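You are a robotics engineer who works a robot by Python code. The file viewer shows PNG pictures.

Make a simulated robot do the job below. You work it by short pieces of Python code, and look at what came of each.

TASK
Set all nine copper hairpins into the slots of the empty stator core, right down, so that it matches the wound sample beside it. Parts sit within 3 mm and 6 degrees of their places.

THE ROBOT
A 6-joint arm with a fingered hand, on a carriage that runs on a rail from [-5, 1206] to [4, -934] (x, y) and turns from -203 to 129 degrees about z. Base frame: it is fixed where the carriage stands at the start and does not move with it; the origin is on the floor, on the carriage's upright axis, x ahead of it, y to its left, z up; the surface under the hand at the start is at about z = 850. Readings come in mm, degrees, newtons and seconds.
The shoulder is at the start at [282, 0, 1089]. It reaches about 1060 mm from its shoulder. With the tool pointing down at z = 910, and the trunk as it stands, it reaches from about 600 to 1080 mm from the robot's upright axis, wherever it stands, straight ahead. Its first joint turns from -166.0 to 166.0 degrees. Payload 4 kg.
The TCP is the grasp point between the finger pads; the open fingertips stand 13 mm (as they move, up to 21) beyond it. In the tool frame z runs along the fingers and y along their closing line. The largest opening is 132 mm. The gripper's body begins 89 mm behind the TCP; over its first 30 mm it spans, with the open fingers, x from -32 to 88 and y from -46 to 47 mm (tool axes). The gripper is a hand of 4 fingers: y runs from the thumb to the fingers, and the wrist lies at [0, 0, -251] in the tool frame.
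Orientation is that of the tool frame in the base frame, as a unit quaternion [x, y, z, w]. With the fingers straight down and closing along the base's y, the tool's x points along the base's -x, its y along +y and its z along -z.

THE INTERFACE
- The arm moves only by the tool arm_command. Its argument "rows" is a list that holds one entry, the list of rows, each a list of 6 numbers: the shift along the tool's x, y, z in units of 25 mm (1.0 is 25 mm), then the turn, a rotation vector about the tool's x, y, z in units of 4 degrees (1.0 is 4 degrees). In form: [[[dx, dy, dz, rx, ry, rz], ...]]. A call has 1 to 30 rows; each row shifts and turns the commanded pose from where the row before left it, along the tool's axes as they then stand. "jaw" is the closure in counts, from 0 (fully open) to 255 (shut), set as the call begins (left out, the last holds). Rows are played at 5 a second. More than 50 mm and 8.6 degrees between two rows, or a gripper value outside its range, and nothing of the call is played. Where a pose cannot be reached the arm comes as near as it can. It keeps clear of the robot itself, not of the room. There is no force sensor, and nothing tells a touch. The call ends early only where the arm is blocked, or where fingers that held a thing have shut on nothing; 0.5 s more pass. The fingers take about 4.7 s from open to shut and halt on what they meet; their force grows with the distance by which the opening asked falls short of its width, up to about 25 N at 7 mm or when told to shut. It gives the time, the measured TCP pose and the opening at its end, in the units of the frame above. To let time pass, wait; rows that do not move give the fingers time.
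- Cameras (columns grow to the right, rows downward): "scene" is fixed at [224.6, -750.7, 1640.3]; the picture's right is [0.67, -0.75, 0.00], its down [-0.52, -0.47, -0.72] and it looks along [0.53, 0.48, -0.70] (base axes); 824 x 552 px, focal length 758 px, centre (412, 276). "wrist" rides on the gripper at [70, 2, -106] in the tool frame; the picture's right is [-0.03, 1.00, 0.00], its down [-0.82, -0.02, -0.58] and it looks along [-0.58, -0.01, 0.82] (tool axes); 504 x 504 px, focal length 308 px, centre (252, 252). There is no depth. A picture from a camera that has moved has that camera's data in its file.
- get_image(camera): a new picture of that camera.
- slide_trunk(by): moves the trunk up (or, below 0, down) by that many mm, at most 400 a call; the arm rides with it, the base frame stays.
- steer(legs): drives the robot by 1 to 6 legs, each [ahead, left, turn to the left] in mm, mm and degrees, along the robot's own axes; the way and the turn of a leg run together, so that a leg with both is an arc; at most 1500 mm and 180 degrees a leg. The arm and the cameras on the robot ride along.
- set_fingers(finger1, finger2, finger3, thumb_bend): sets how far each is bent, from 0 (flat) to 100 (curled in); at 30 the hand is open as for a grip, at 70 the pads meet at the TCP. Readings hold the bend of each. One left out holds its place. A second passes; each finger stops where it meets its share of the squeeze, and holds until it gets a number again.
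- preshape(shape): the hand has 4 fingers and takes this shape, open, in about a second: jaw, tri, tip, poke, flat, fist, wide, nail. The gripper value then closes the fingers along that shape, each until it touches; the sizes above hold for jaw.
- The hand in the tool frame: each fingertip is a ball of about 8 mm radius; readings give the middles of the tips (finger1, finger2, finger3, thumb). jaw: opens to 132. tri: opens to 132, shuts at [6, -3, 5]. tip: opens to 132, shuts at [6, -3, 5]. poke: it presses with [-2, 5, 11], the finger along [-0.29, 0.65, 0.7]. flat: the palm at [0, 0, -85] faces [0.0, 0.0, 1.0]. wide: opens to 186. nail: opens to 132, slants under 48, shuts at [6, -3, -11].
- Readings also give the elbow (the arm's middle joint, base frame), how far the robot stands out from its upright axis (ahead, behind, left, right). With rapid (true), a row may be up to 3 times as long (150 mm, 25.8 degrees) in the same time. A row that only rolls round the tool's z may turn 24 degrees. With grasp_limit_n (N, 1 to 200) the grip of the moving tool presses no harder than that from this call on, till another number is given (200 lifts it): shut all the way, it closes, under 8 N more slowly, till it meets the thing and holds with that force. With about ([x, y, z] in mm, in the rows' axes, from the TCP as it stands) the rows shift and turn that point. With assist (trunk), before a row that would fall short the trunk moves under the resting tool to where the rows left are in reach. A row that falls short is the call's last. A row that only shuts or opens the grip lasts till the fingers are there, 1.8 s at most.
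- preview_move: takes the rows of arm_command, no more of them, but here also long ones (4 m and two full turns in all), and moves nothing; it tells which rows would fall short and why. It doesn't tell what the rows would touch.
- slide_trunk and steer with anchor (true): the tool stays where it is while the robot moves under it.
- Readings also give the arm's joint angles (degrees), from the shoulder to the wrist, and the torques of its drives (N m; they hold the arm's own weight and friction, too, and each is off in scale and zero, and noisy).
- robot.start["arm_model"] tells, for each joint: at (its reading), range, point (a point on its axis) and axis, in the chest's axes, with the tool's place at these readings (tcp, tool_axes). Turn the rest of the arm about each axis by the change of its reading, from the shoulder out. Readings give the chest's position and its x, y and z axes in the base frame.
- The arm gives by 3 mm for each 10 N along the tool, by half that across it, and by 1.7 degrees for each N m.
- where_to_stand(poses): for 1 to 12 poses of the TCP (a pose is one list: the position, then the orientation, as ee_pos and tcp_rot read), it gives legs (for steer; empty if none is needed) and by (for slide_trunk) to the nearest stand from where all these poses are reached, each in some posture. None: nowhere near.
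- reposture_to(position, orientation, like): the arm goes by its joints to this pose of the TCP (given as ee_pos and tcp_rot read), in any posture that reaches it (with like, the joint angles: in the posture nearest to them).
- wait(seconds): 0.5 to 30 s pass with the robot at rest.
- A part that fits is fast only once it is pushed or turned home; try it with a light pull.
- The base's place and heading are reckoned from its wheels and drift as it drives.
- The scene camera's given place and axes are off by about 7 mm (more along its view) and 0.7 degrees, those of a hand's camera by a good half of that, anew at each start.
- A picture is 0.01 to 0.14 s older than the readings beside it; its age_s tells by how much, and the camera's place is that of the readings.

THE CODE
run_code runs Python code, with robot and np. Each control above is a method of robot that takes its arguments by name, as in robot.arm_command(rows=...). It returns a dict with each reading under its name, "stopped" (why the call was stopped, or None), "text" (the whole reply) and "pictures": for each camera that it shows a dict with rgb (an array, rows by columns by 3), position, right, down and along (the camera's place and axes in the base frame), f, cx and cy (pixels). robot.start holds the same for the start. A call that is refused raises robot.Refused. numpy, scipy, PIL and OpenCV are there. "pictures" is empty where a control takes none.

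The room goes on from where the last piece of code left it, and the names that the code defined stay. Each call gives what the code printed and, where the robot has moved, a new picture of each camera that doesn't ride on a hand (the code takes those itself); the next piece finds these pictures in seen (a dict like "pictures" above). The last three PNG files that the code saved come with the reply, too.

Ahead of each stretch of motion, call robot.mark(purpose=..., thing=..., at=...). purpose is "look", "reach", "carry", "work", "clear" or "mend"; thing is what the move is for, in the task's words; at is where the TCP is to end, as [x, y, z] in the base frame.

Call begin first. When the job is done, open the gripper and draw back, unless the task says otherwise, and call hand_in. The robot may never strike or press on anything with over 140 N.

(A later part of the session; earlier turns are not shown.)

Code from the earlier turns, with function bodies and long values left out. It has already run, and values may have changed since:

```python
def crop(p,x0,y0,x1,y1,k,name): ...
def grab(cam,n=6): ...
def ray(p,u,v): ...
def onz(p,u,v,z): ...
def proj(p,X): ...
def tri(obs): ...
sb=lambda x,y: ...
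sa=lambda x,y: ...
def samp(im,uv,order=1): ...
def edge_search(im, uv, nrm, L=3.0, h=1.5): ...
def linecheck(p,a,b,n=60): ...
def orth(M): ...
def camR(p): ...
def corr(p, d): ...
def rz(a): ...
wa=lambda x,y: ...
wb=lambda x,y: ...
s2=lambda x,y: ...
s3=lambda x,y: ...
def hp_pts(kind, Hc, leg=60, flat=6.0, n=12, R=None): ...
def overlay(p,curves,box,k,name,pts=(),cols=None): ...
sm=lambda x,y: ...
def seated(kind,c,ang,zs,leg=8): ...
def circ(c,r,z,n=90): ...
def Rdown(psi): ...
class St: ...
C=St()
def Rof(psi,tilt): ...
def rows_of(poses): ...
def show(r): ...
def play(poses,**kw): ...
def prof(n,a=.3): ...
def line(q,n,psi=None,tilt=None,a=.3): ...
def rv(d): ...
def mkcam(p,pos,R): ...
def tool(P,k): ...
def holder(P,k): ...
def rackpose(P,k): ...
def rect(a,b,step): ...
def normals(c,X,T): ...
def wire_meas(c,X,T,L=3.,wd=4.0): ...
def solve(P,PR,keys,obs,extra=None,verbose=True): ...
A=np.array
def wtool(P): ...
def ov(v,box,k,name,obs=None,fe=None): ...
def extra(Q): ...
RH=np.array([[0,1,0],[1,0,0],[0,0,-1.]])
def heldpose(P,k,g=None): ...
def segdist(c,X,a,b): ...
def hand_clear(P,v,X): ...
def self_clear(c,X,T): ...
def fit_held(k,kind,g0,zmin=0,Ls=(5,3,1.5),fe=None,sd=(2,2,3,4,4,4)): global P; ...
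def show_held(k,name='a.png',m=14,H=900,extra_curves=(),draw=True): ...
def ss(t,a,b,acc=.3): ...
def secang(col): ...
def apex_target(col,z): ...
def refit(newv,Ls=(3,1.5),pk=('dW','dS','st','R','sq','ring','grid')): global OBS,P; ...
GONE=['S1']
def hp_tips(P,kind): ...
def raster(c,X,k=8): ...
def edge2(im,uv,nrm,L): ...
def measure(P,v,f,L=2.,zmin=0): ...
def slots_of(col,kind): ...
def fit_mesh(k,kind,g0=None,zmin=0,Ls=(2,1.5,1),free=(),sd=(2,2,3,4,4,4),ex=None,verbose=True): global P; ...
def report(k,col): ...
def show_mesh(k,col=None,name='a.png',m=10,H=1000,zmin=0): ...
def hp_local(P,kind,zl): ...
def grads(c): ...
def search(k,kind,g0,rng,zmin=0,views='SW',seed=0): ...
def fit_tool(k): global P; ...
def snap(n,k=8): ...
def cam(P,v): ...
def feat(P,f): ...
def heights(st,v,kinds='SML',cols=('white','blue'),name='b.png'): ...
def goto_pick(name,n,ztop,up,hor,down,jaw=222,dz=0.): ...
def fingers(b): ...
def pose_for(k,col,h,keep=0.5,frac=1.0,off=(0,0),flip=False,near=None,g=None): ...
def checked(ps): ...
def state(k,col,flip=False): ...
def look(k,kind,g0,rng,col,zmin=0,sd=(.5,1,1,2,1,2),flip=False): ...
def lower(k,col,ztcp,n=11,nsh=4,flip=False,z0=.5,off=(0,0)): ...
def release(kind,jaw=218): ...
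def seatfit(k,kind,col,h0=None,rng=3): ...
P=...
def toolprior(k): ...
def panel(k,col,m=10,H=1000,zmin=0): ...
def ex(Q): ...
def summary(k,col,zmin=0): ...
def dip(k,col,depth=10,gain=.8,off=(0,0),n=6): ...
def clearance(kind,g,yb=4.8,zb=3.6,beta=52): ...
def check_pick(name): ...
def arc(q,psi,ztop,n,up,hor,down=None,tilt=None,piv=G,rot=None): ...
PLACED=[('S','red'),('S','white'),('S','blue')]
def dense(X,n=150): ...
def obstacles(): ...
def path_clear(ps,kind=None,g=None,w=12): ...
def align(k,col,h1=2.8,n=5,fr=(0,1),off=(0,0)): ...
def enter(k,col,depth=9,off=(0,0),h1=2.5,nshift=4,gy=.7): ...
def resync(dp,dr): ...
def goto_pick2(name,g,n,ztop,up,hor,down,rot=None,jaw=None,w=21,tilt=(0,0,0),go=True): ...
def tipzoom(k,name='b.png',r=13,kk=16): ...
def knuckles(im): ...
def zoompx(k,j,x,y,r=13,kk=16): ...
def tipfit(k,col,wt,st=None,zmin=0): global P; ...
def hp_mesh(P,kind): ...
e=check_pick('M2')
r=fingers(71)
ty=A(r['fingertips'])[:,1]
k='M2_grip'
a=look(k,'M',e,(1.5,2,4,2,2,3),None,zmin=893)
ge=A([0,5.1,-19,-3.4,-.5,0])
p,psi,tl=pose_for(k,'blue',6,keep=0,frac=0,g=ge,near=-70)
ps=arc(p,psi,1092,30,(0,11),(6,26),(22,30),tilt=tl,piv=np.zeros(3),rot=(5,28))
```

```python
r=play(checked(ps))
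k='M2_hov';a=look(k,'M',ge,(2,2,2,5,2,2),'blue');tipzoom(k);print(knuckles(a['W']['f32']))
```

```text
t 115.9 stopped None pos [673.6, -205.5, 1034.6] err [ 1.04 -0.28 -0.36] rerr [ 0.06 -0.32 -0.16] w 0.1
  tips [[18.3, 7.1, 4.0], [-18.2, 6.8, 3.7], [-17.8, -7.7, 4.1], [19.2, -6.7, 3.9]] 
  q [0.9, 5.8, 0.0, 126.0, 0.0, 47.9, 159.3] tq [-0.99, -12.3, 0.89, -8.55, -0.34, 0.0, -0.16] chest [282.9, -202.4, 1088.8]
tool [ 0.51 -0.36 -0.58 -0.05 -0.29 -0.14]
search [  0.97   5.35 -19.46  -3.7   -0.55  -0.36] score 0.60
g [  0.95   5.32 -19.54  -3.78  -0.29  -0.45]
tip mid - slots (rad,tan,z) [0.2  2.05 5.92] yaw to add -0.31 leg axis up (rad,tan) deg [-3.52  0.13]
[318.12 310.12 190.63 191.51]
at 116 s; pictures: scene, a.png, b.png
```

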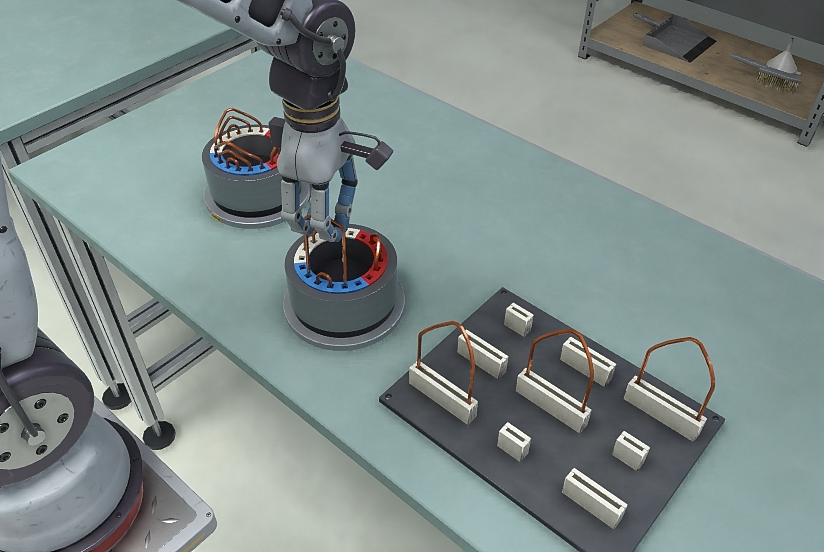

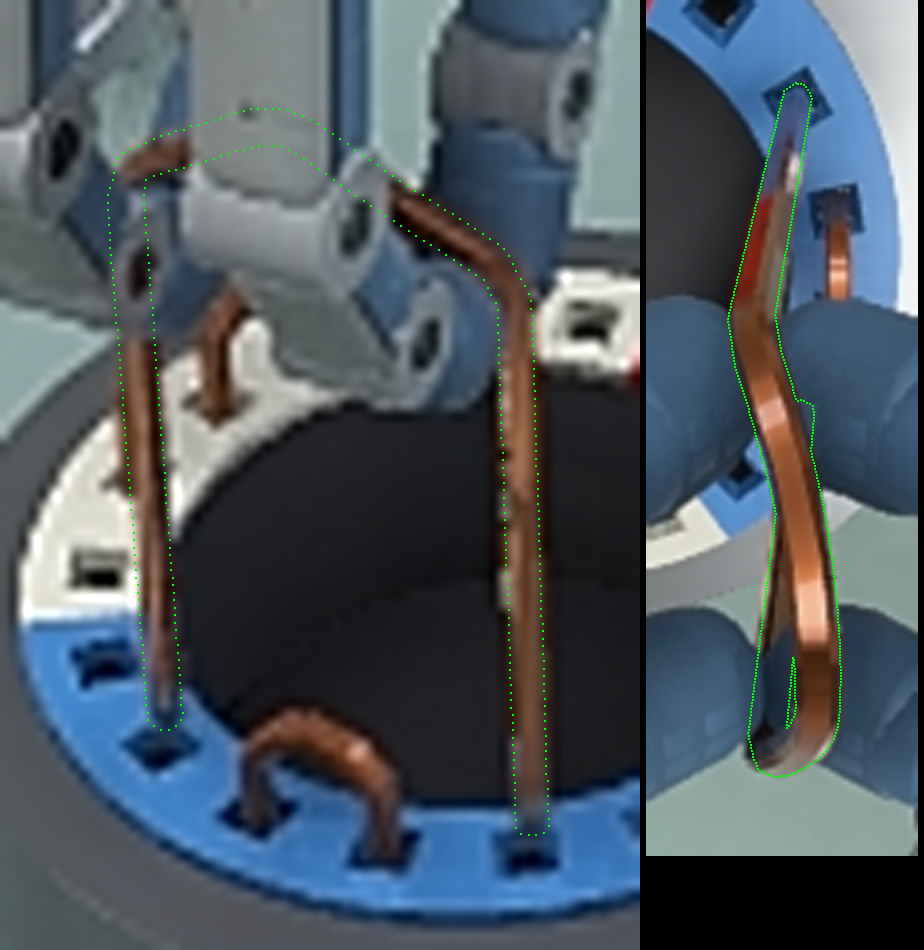

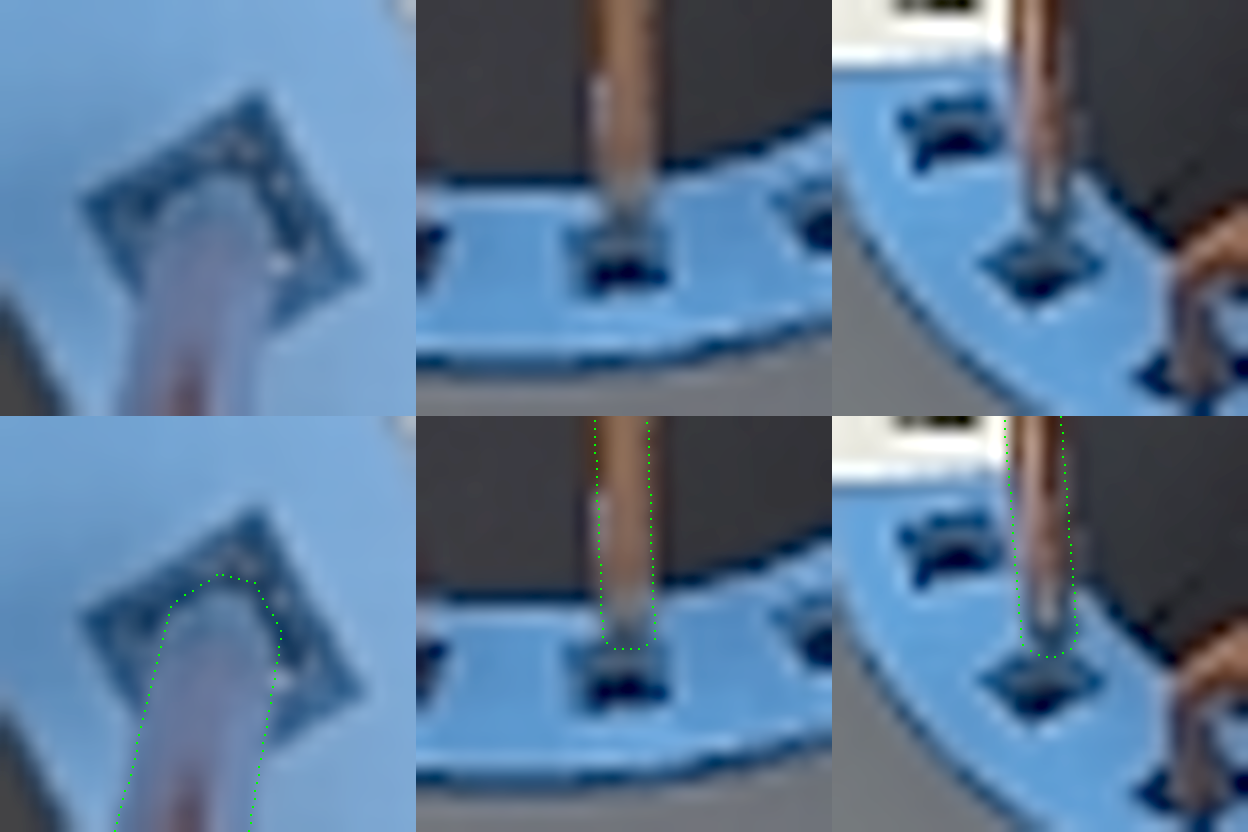

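```python
r=enter(k,'blue',depth=None,h1=2,nshift=4,off=(0,.4))
k0=k;k='M2_al';a=look(k,'M',P['g_'+k0],(.7,.7,.7,2,1,1),'blue');tipzoom(k)
tm,sl,dy,_,_=state(k,'blue')
if np.linalg.norm((tm-sl)[:2])<1.3:
    r=dip(k,'blue',n=5,off=(0,.3))
    k0=k;k='M2_in';a=look(k,'M',P['g_'+k0]+[0,0,-3,0,0,0],(1.5,2,8,3,1.5,2),'blue',zmin=941)
```

```text
t 117.1 stopped None pos [672.8, -203.8, 1031.2] err [ 0.61 -0.18  0.17] rerr [ 0.06 -0.32  0.06] w 0.1
  tips [[18.3, 7.1, 4.0], [-18.2, 6.8, 3.7], [-17.8, -7.7, 4.1], [19.2, -6.7, 3.9]] 
  q [0.6, 6.0, 0.0, 126.4, 0.0, 47.3, 159.6] tq [-1.07, -12.03, 0.75, -8.2, -0.27, -0.02, -0.14] chest [282.9, -202.4, 1088.8]
tool [-0.02  0.09 -0.17 -0.05 -0.26  0.12]
search [  1.14   5.41 -19.6   -3.61  -0.57  -0.33] score 0.59
g [  1.25   5.34 -19.77  -3.79  -0.47  -0.57]
tip mid - slots (rad,tan,z) [ 0.43 -0.26  2.66] yaw to add -0.47 leg axis up (rad,tan) deg [-3.57  0.34]
t 118.9 stopped None pos [673.5, -203.6, 1018.6] err [0.8  0.42 0.23] rerr [ 0.03 -0.16  0.12] w 0.1
  tips [[18.3, 7.1, 4.0], [-17.6, 5.2, 5.4], [-17.8, -7.7, 4.1], [19.2, -6.7, 3.9]] 
  q [0.7, 7.2, 0.0, 127.1, 0.0, 45.4, 160.0] tq [-0.89, -12.73, 1.04, -7.9, -0.34, -0.01, -0.05] chest [282.8, -202.4, 1088.8]
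tool [ 0.43  0.02  0.76 -0.01 -0.18  0.08]
search [  1.44   4.7  -20.16  -4.66  -0.7    0.04] score 0.58
g [  1.09   4.61 -20.04  -4.83  -0.13   0.02]
tip mid - slots (rad,tan,z) [ 1.01  0.86 -8.82] yaw to add 0.63 leg axis up (rad,tan) deg [-4.64  0.1 ]
at 119 s; pictures: scene, b.png, a.png
```

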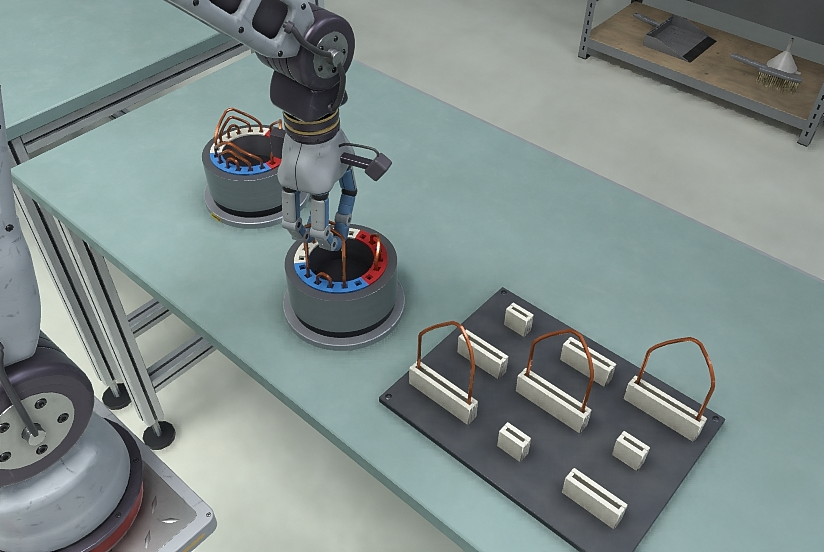

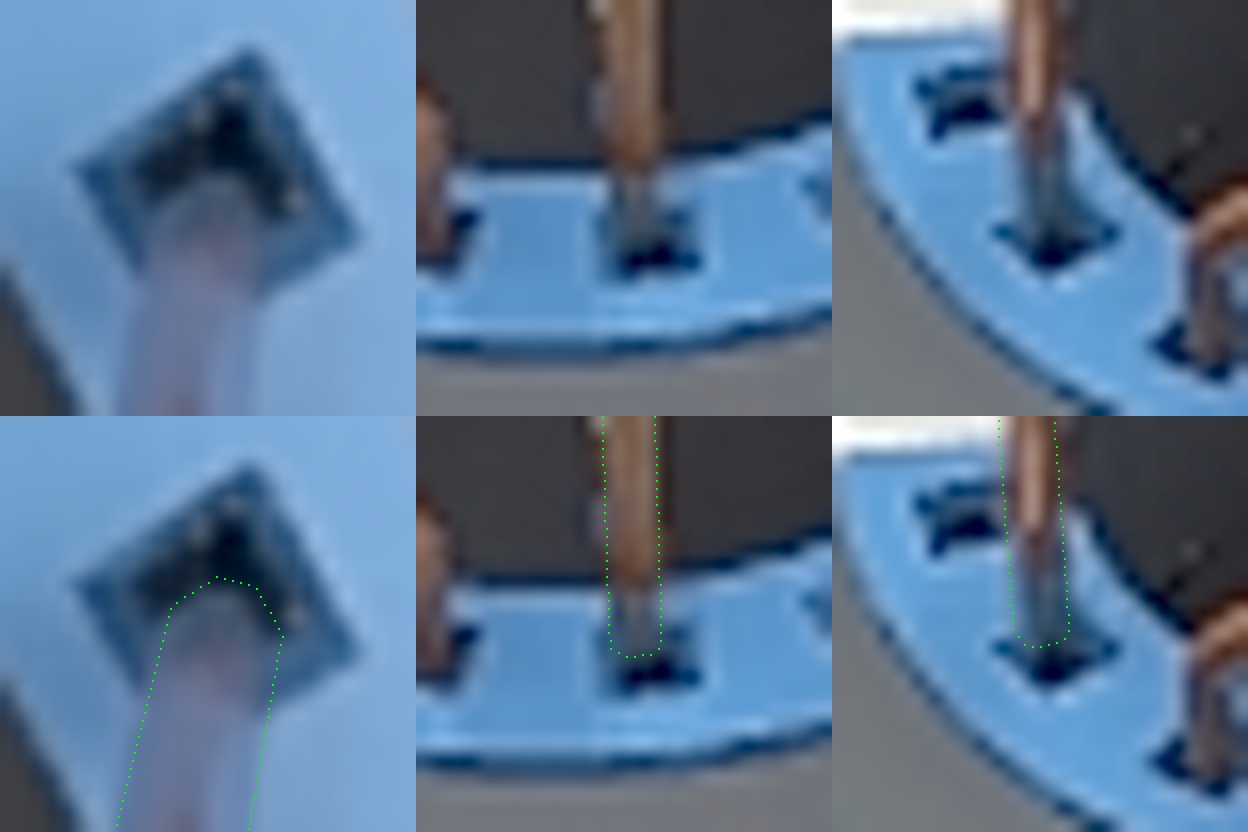

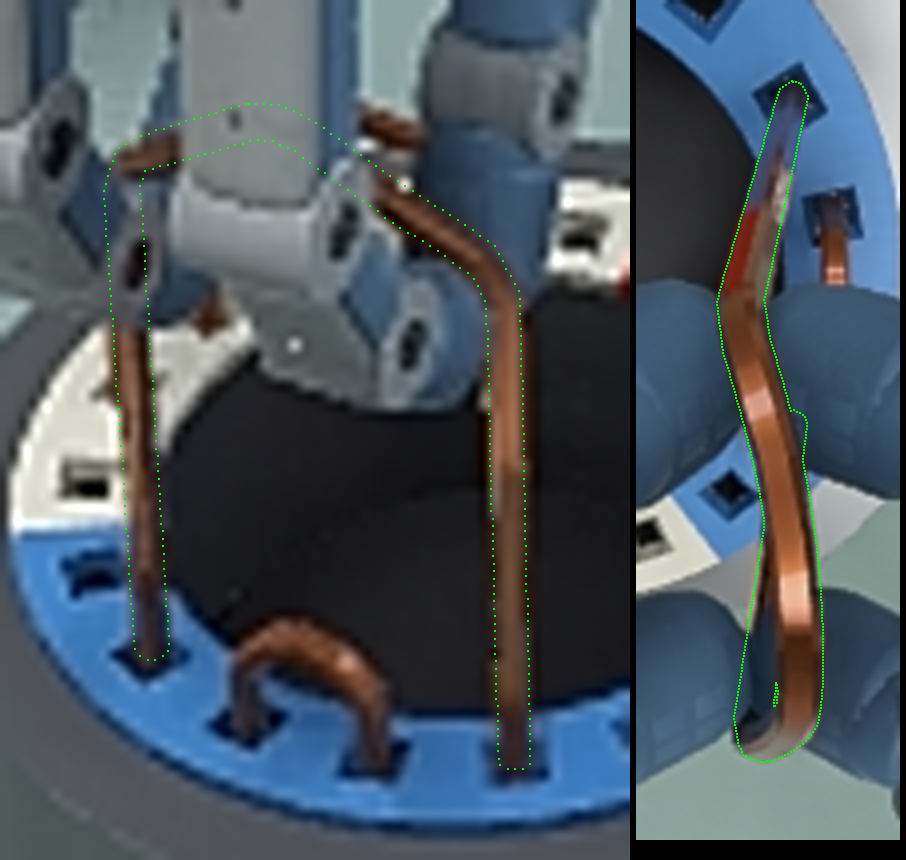

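```python
r=lower(k,'blue',964.3,n=10,nsh=3.5,z0=1)
if r['stopped'] is None:
    release('M',jaw=206);seatfit('M2_rel','M','blue',rng=6)
```

```text
shift [-5.92 -1.13  0.  ]
t 121.4 stopped None pos [666.9, -205.6, 964.1] err [ 0.13 -0.45 -0.2 ] rerr [ 0.06 -0.32  0.12] w 0.1
  tips [[18.3, 7.1, 4.0], [-17.6, 5.8, 4.0], [-17.6, -7.8, 4.6], [19.2, -6.7, 3.9]] 
  q [0.8, 12.1, 0.0, 131.4, 0.0, 36.2, 159.9] tq [-1.06, -13.99, 0.91, -6.94, -0.35, -0.1, -0.02] chest [282.8, -202.4, 1088.8]
t 122.1 stopped None pos [667.0, -205.5, 964.3] err [ 0.23 -0.35  0.  ] rerr [ 0.06 -0.32  0.12] w 3.3
  tips [[17.8, 7.7, 4.4], [-18.4, 7.7, 4.3], [-18.6, -9.4, 4.8], [18.7, -8.6, 4.6]] 
  q [0.8, 12.1, 0.0, 131.4, 0.0, 36.2, 159.9] tq [-0.93, -13.79, 1.0, -7.39, -0.24, 0.06, -0.06] chest [282.8, -202.4, 1088.8]
search [ 1.15  5.67 -6.21 -0.27 -0.14 -0.52] score 0.51
apex over the core [-0.77 -0.28 30.35]
at 122 s; pictures: scene, a.png
```

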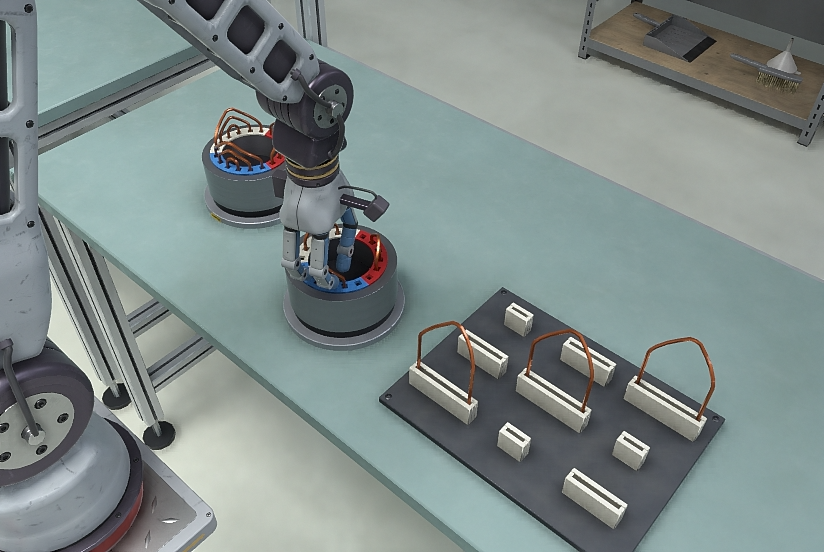

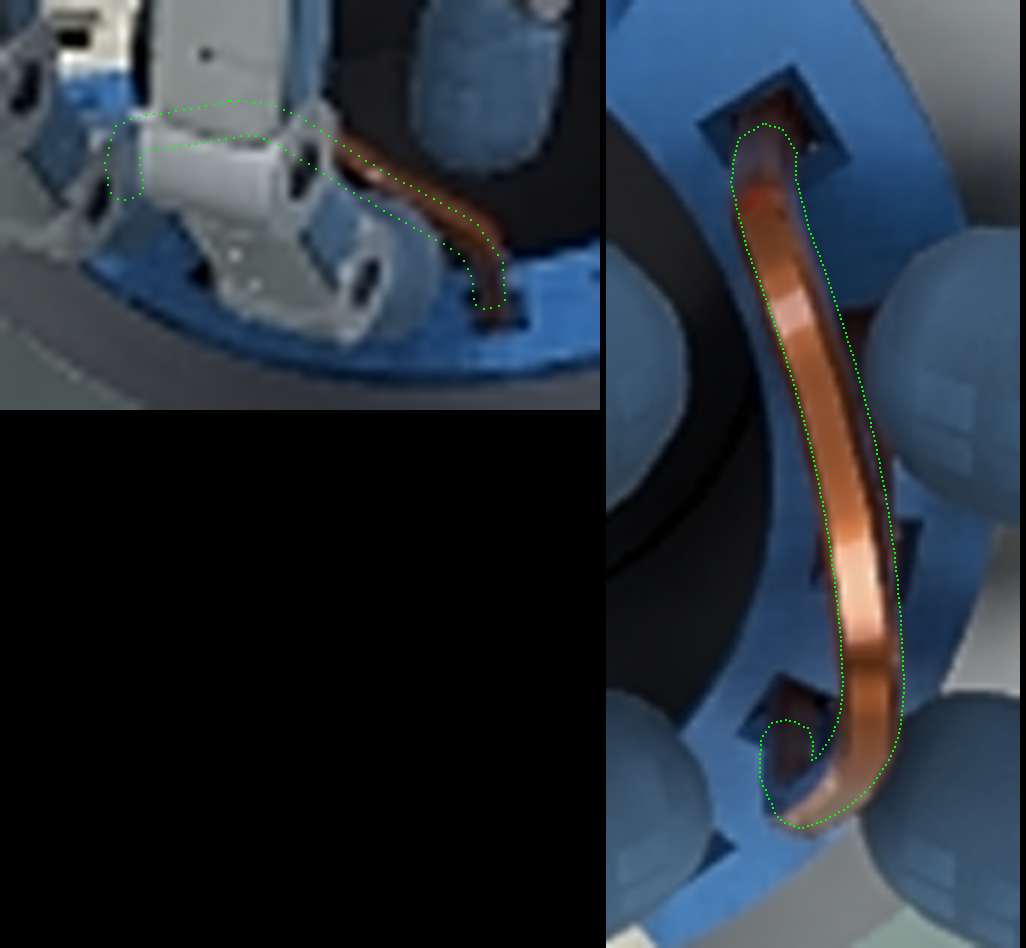

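```python
PLACED.append(('M','blue'))
from scipy.optimize import fsolve
def seat(kind,roll):
    s=fsolve(lambda q:clearance(kind,A([0,q[0],q[1],roll,0,0]),yb=7,zb=4.3)+.2,[4,-18]);return A([0,s[0],s[1],roll,0,0])
for kind in 'ML':
    X=dense(hp_local(P,kind,np.linspace(.5,P['leg'][0],10))[0],400);com=X.mean(0);print(kind,com)
    for roll in (1,0,-3,-6,-9,-12,-15,-18):
        g=seat(kind,roll);Rg=rv(g[3:])@RH;print(roll,g[:3],'com',Rg@com+g[:3],'tip',Rg@hp_tips(P,kind).mean(0)+g[:3])
goto_pick2('L3',[0,5.6,-18.5],30,1028,(1,6),(3,24),(22,30),rot=(2.5,25),go=False)
```

```text
M [ -5.72   0.   -48.72]
1 [  0.     5.92 -16.96] com [ 0.   -0.65 31.66] tip [ 0.   -2.93 90.72]
0 [  0.     5.6  -16.99] com [ 0.   -0.12 31.74] tip [ 0.   -1.36 90.83]
-3 [  0.     4.65 -17.04] com [ 0.    1.48 31.92] tip [ 0.    3.33 91.  ]
-6 [  0.     3.71 -17.07] com [ 0.    3.11 31.99] tip [ 0.    8.05 90.89]
-9 [  0.     2.77 -17.07] com [ 0.    4.74 31.95] tip [ 0.   12.76 90.51]
-12 [  0.     1.84 -17.04] com [ 0.    6.38 31.81] tip [ 0.   17.44 89.87]
-15 [  0.     0.95 -17.03] com [ 0.    8.04 31.51] tip [ 0.   22.13 88.91]
-18 [  0.     0.08 -17.01] com [ 0.   9.7 31.1] tip [ 0.   26.77 87.69]
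L [-13.91  -0.   -53.86]
1 [  0.     5.19 -16.13] com [-0.   -9.65 37.48] tip [  0.   -15.51 106.15]
0 [  0.     4.94 -16.19] com [-0.   -8.96 37.67] tip [  0.   -13.63 106.43]
-3 [  0.     4.18 -16.34] com [-0.   -6.89 38.17] tip [  0.    -7.95 107.08]
-6 [  0.     3.4  -16.46] com [-0.   -4.8  38.56] tip [  0.    -2.25 107.43]
-9 [  0.     2.6  -16.53] com [-0.   -2.71 38.84] tip [  0.     3.44 107.48]
-12 [  0.     1.79 -16.57] com [-0.   -0.61 39.  ] tip [  0.     9.12 107.23]
-15 [  0.     0.98 -16.58] com [-0.    1.48 39.04] tip [  0.    14.78 106.67]
-18 [  0.     0.16 -16.55] com [-0.    3.57 38.97] tip [  0.    20.39 105.81]
finger clearance [ 7  6  7 15 27 39 45 47 55 64 46 38 39 49 37 29 28 28 39 31 28 28 30 25 17 10  6  6  8 10]
max row [0.97 1.22 0.73 0.   0.   2.1 ]
at 122 s; pictures: scene
```

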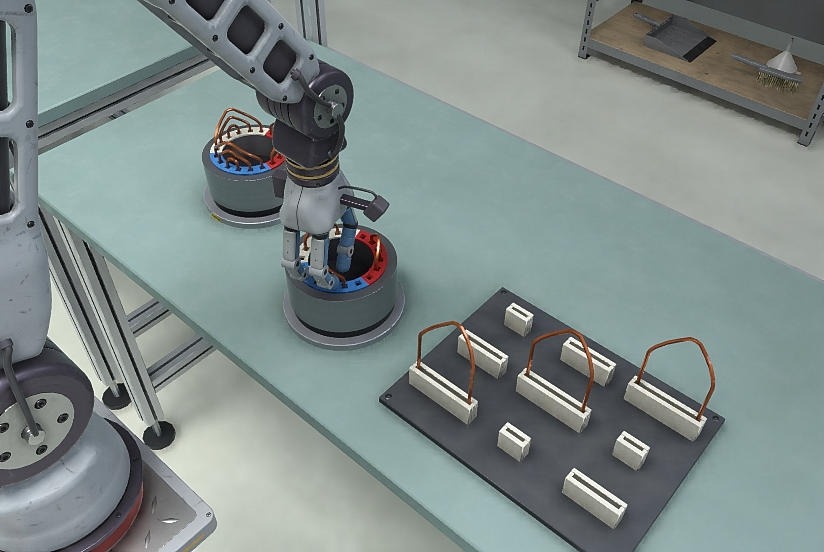

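```python
goto_pick2('L3',[0,5.6,-19],30,1028,(1,6),(3,24),(22,30),rot=(2.5,25))
e=check_pick('L3')
```

```text
finger clearance [ 7  6  7 15 27 39 45 47 55 64 46 38 39 49 37 29 28 28 39 31 28 28 30 25 17 10  6  6  8 10]
max row [0.97 1.22 0.73 0.   0.   2.1 ]
t 128.8 stopped None pos [846.9, -616.0, 965.8] err [0.44 0.49 0.58] rerr [0.08 0.08 0.15] w 26.2
  tips [[17.9, 21.1, 4.9], [-18.9, 20.4, 4.8], [-18.2, -19.8, 4.9], [19.2, -20.1, 5.0]] 
  q [36.6, 48.1, 0.0, 67.2, 0.0, 64.8, -36.7] tq [-0.89, -29.49, 0.72, -9.2, -0.3, 0.04, -0.11] chest [282.8, -202.4, 1088.8]
dW [ 0.35 -2.11  0.02  0.26 -0.11 -0.36]
st [ 710.21 -190.25  939.88 -109.66]
grid [ 751.77 -509.76  891.57    0.33   79.79  107.91]
t_L3_at [ 0.18  1.96  1.19 -0.06  0.12  0.2 ]
apex in tool [ -2.51   6.12 -18.09] rot [ 1.02 -0.01  0.06]
at 129 s; pictures: scene, a.png
```

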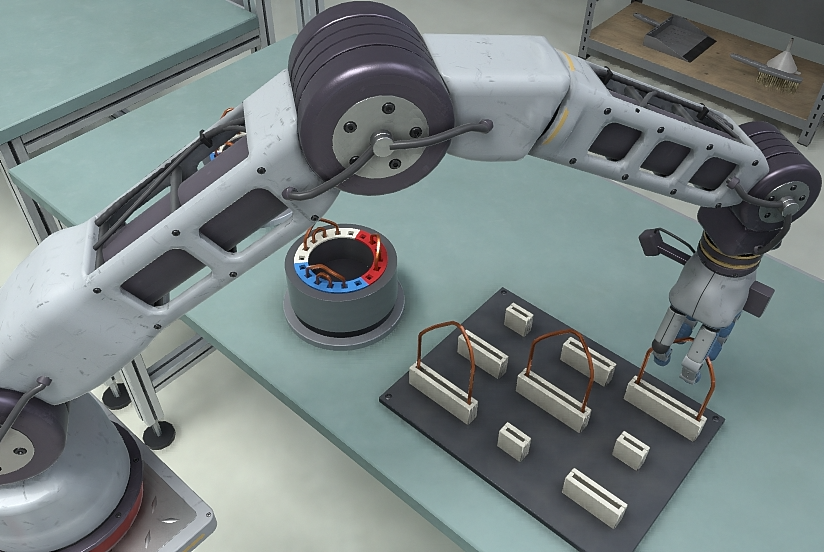

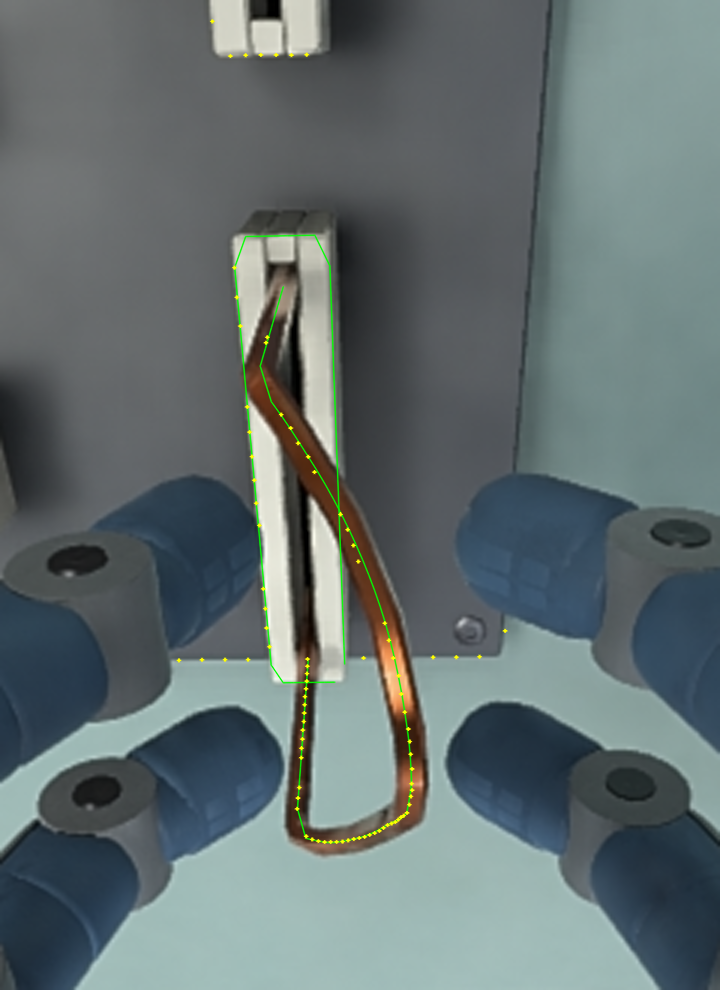

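```python
d=C.R@(e[:3]-[0,5.6,-18.6])
r=play(line(C.p+d,2),jaw=218)
r=fingers(71);GONE.append('L3')
k='L3_grip';a=look(k,'L',[0,5.6,-18.6,1,0,0],(2.5,2,3,2,1.5,2),None,zmin=893);print(knuckles(a['W']['f32']))
p,R=tool(P,k);print(R.T@(rackpose(P,'L3')[0]-p))
```

```text
t 129.7 stopped None pos [847.4, -619.1, 964.4] err [ 0.4 -0.1 -0.3] rerr [0.08 0.08 0.15] w 18.0
  tips [[17.9, 16.3, 5.6], [-19.0, 15.6, 4.8], [-18.2, -15.1, 4.9], [19.4, -17.7, 4.9]] 
  q [36.9, 48.6, 0.0, 66.6, 0.0, 65.0, -36.9] tq [-0.93, -29.4, 1.13, -9.63, -0.26, 0.0, -0.16] chest [282.8, -202.4, 1088.8]
t 130.6 stopped None pos [847.4, -619.0, 964.5] err [ 0.4 -0.  -0.2] rerr [0.08 0.08 0.15] w 0.0
  tips [[18.3, 7.6, 5.5], [-18.0, 7.5, 4.7], [-18.4, -6.7, 4.3], [19.2, -6.1, 5.3]] 
  q [36.9, 48.5, 0.0, 66.6, 0.0, 65.0, -36.9] tq [-1.06, -29.53, 1.12, -9.78, -0.28, 0.05, -0.13] chest [282.8, -202.4, 1088.8]
  bend [70.0, 70.0, 70.0, 71.0]
tool [-0.21  0.73  0.26 -0.    0.11  0.16]
search [  0.76   5.85 -19.41   0.83   0.13   0.39] score 0.64
g [  0.75   5.88 -19.25   0.88   0.08   0.27]
[320.72 310.01 191.21 192.44]
[  1.31   5.92 -19.35]
at 131 s; pictures: scene, a.png
```

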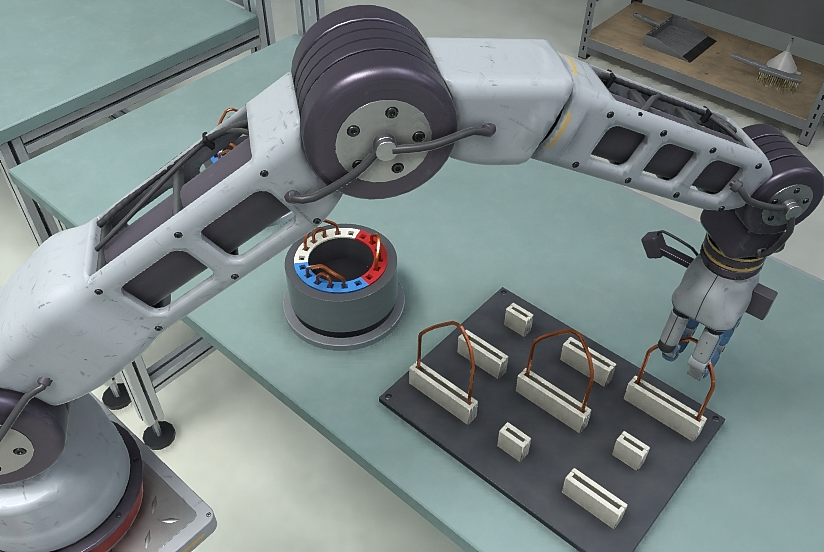

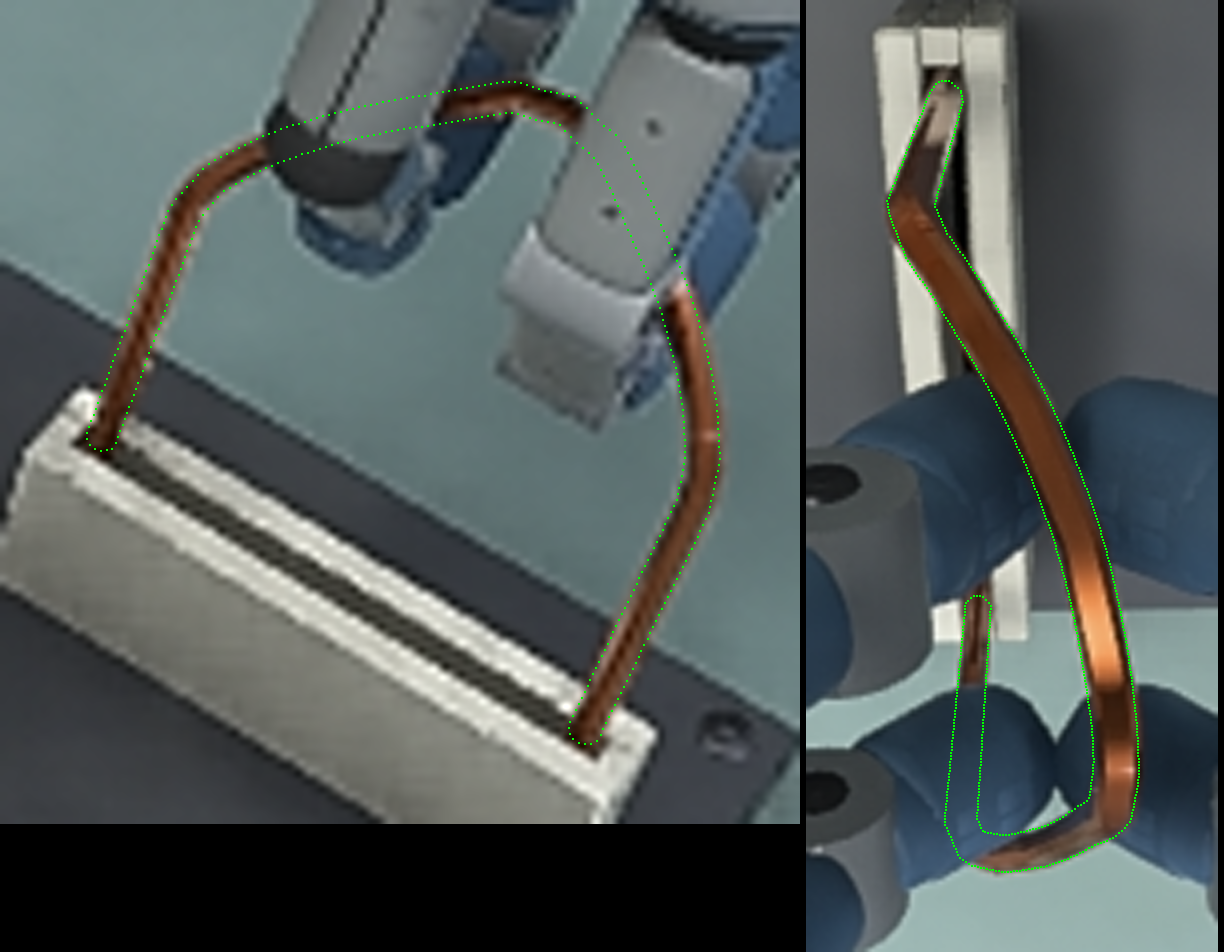

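```python
ge=A([0.3,1.8,-18,-12,0,0]);p,psi,tl=pose_for(k,'white',9,keep=0,frac=0,g=ge,near=170);print(p,psi,tl)
def carryL(p,psi,tl,n,ztop,up,hor,down,rot=None):
    ps=arc(p,psi,ztop,n,up,hor,down,tilt=tl,piv=np.zeros(3),rot=rot);out=[]
    for i,(q,a,t) in enumerate(ps):
        sh=-12*float(ss(q[2]-C.p[2],24,60,.4))*(1-float(ss(i+1,*hor)));out.append((q+[sh,0,0],a,t))
    return out
ps=carryL(p,psi,tl,30,1112,(0,13),(6,26),(22,30));path_clear(ps,'L',ge,w=7);print(A([q-C.p for q,_,_ in ps[:8]]).round(1).T)
robot.mark(purpose='carry',thing='large copper hairpin',at=[718.,-144.,982.])
r=play(checked(ps))
k='L3_hov';a=look(k,'L',ge,(3,3,3,7,5,4),'white');tipzoom(k);print(knuckles(a['W']['f32']))
```

```text
[ 714.58 -166.35 1054.73] 170.33763803251495 [ 0.  0. -0.]
finger clearance [ 75  76  79  83  87  91  98 104 107 109 111 111 113 115 120 130 130 134 136 129 125 124 124 120 109  99  89  80  74  72]
hairpin clearance [83 82 81 80 75 76 77 73 65 54 43 40 44 50 53 68 76 72 54 49 40 35 36 42 35 27 20 16 11  9]
max row [1.34 0.92 0.65 0.   0.   1.43]
[[  0.    0.    0.   -1.6  -9.8 -12.  -12.7 -14.9]
 [  0.    0.    0.    0.    0.    0.    2.7  10.8]
 [  2.1   8.3  18.7  33.2  49.4  65.6  81.7  97.9]]
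t 137.1 stopped None pos [716.3, -165.7, 1055.5] err [1.72 0.65 0.77] rerr [-0.11  0.01 -0.21] w 0.0
  tips [[17.6, 6.8, 4.0], [-18.0, 7.5, 4.7], [-18.3, -6.9, 4.9], [19.2, -6.1, 5.3]] 
  q [-4.4, 9.5, 0.0, 117.2, -0.1, 53.3, -75.3] tq [-1.4, -13.98, 0.77, -8.67, -0.29, 0.0, -0.03] chest [282.8, -202.4, 1088.8]
tool [ 0.58  0.63  1.39 -0.06  0.04 -0.21]
search [  0.97   2.37 -17.73 -15.05  -0.78  -0.43] score 0.66
g [  0.67   2.5  -17.53 -15.02  -0.5   -0.54]
tip mid - slots (rad,tan,z) [ 7.83 -1.18 10.44] yaw to add -0.28 leg axis up (rad,tan) deg [-14.81   0.41]
[319.31 309.82 193.85 192.11]
at 138 s; pictures: scene, a.png, b.png
```

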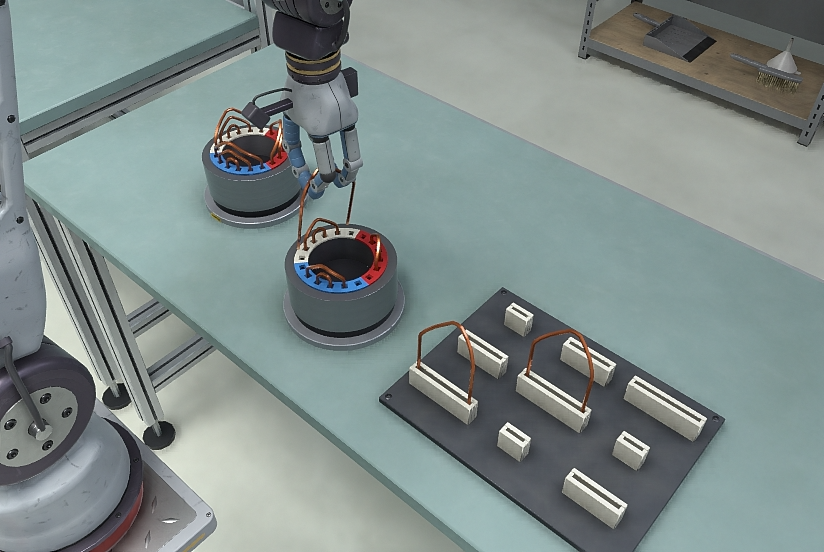

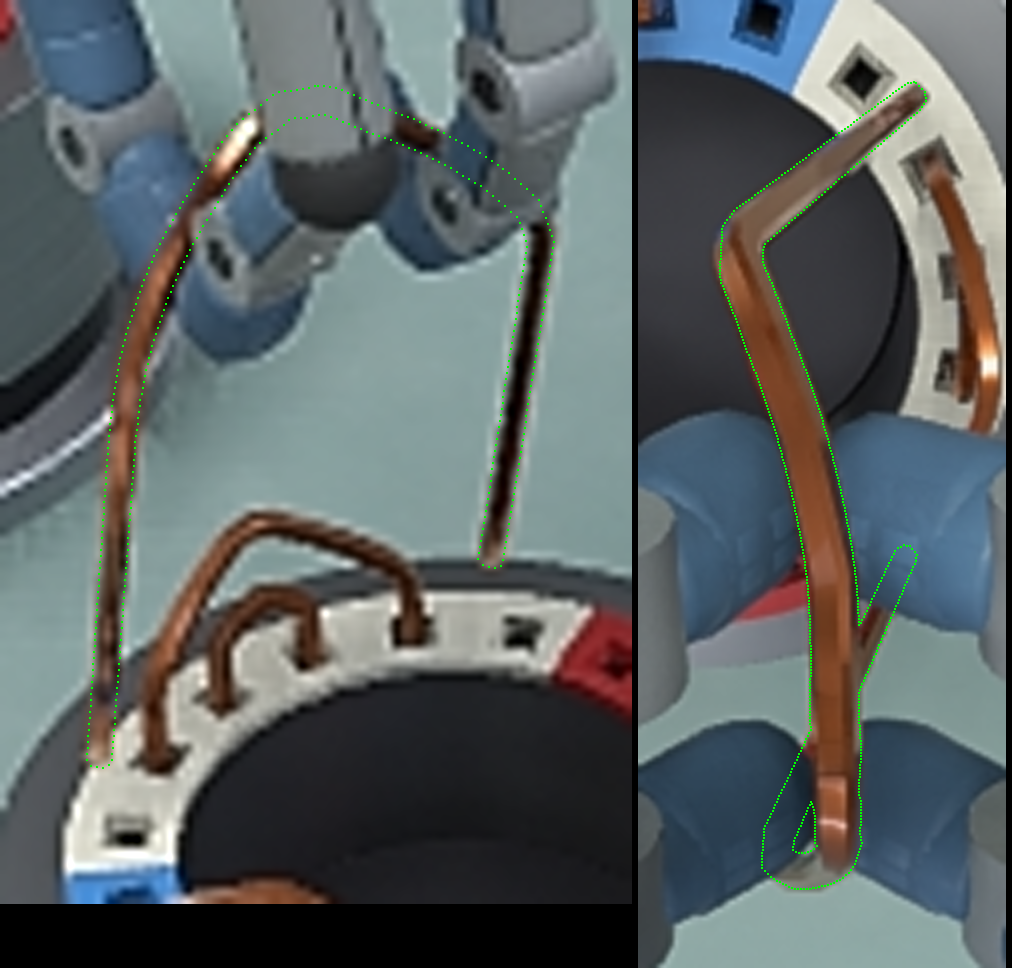

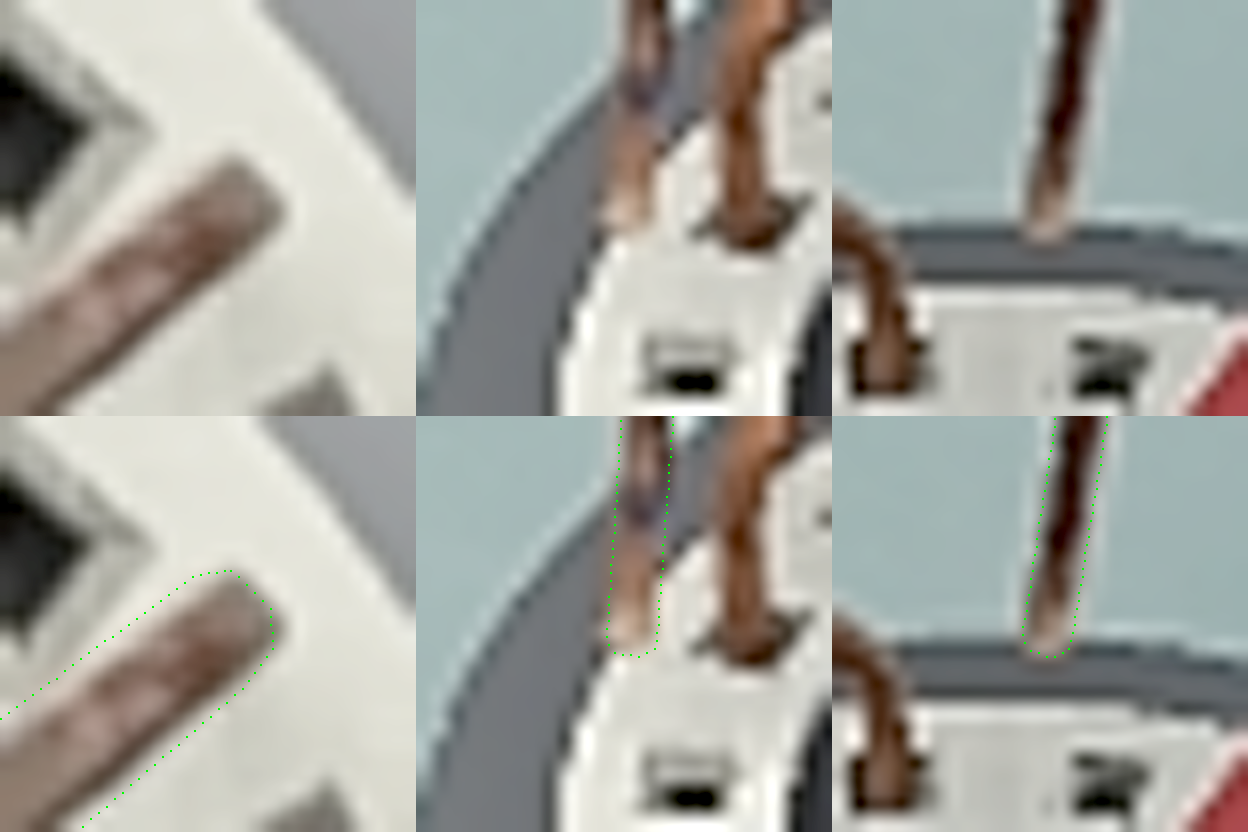

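```python
r=enter(k,'white',depth=None,h1=2,nshift=6,off=(-.5,0))
k0=k;k='L3_al';a=look(k,'L',P['g_'+k0],(.7,.7,.7,2.5,1,1),'white');tipzoom(k);print(knuckles(a['W']['f32']));report(k,'white')
```

```text
t 139.1 stopped None pos [712.7, -173.9, 1048.8] err [0.74 0.46 2.52] rerr [-0.11  0.01 -0.01] w 0.0
  tips [[17.6, 6.8, 4.0], [-18.0, 7.5, 4.7], [-18.3, -6.9, 4.9], [19.2, -6.1, 5.3]] 
  q [-3.4, 9.7, 0.0, 118.5, -0.1, 51.9, -76.3] tq [-0.3, -13.58, 0.9, -9.1, -0.34, 0.03, -0.15] chest [282.8, -202.4, 1088.8]
tool [ 0.02  0.45  1.54 -0.03  0.02  0.  ]
search [  0.83   2.43 -17.67 -15.07  -0.72  -0.58] score 0.64
g [  0.78   2.49 -17.55 -15.02  -0.7   -0.51]
tip mid - slots (rad,tan,z) [-0.75  0.22  2.18] yaw to add -0.23 leg axis up (rad,tan) deg [-14.82   0.63]
[319.16 309.82 193.85 192.15]
tips - slots (radial, tangential, z): [-0.91  0.21  1.68] [-0.59  0.23  2.67] 
apex [-33.12   1.7  125.46] rot (about radial, tangential, z) [ -0.68 -14.99   0.33]
at 140 s; pictures: scene, a.png, b.png
```

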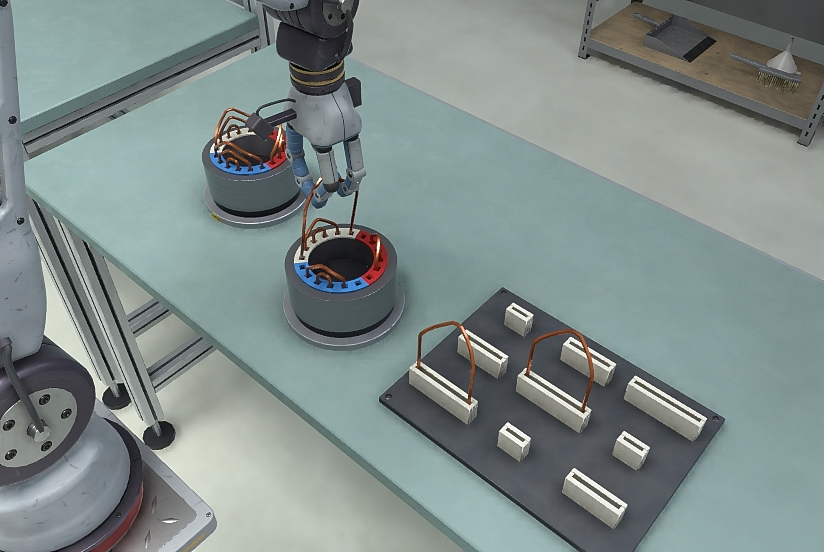

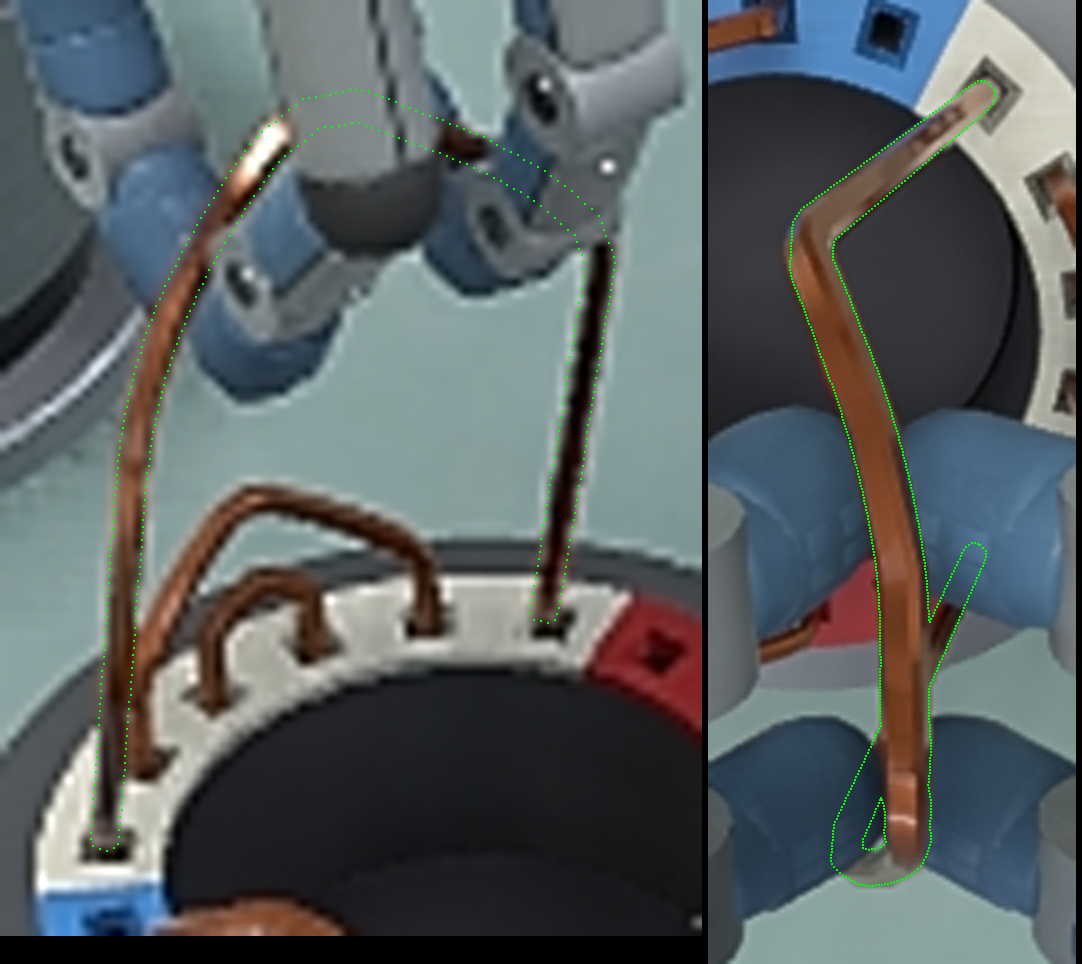

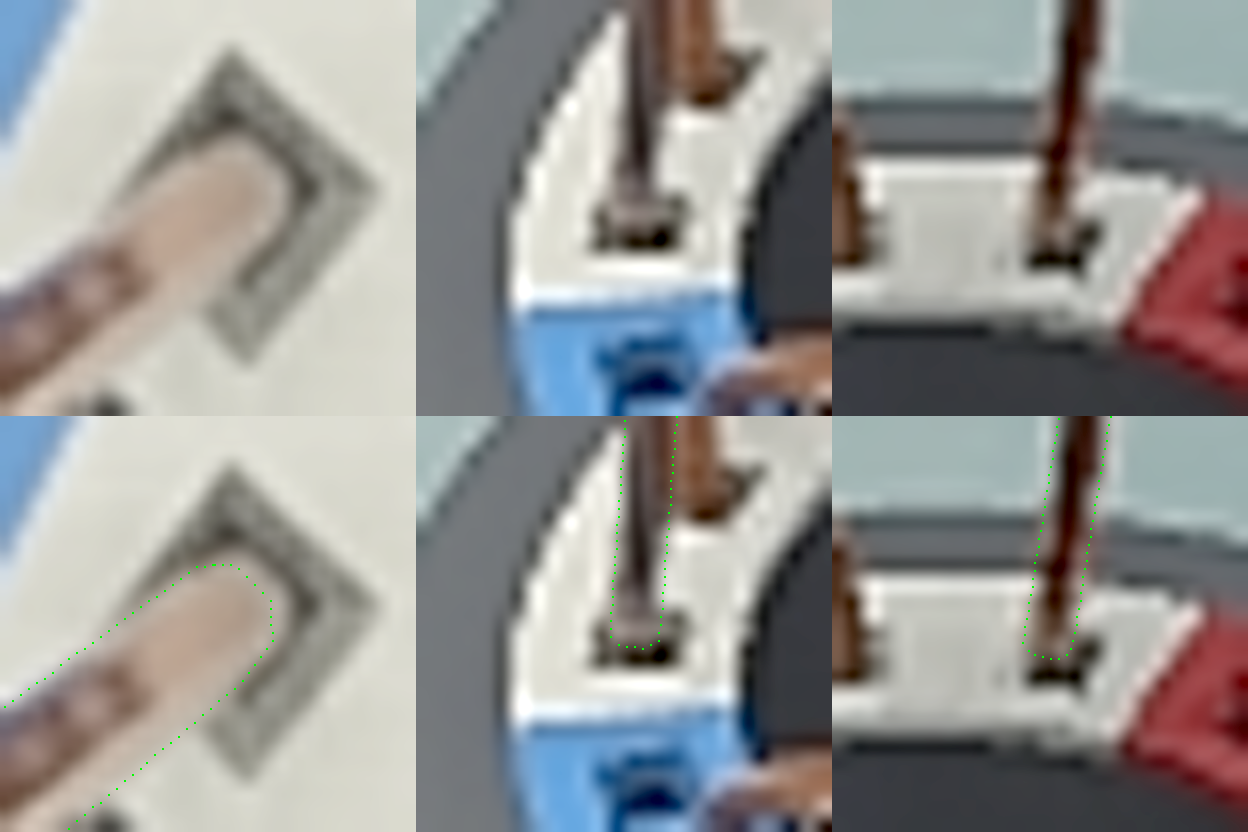

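```python
def pivot(k,col,off=(0,0),dend=12):
    tm,sl,dy,p,R=state(k,col);Rs=rz(secang(col));e=(tm-sl)@Rs;g=P['g_'+k];tp=(tool(P,k)[0]-sl)@Rs
    first=A([-e[0]*.8+off[0],-e[1]*.8+off[1]]);last=A([18.575-(g[1]-g[3]*.265)-.3-tp[0],-.4-tp[1]]);print(first,last);ps=[]
    for s,z in ((.5,.12),(1,.38),(1,.7),(1,1)): ps.append((C.p+Rs@np.r_[first*s,-(e[2]+5)*z],C.psi+dy*.6*s,C.tilt))
    for i in range(1,9):
        s=float(ss(i,0,8,.35));ps.append((C.p+Rs@np.r_[first+(last-first)*s,-(e[2]+5+1.5*s+(dend-6.5)*(i/8)**4)],C.psi+dy*.6,C.tilt))
    return play(ps)
r=pivot(k,'white',off=(-.2,0))
k='L3_in';a=look(k,'L',[.5,6,-20,0,0,0],(2,3,7,4,2,2),'white',zmin=941)
```

```text
[ 0.4  -0.18] [28.85 -1.35]
t 142.2 stopped None pos [719.3, -146.8, 1033.5] err [ 1.17 -0.66  1.39] rerr [-0.11  0.01  0.13] w 0.0
  tips [[17.6, 6.8, 4.0], [-18.0, 7.5, 4.7], [-18.3, -6.9, 4.9], [19.2, -6.1, 5.3]] 
  q [-6.9, 11.9, 0.0, 118.1, -0.1, 50.1, -72.8] tq [-0.99, -15.0, 0.95, -8.48, -0.19, 0.01, -0.1] chest [282.9, -202.4, 1088.8]
tool [ 0.2  -0.56  1.3  -0.07  0.02  0.14]
search [ -0.05   6.78 -17.    -0.72   0.22  -0.51] score 0.63
g [  0.03   6.79 -17.05  -0.76   0.08  -0.39]
tip mid - slots (rad,tan,z) [  0.57  -0.55 -12.32] yaw to add -0.19 leg axis up (rad,tan) deg [-0.69 -0.1 ]
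at 142 s; pictures: scene, a.png
```

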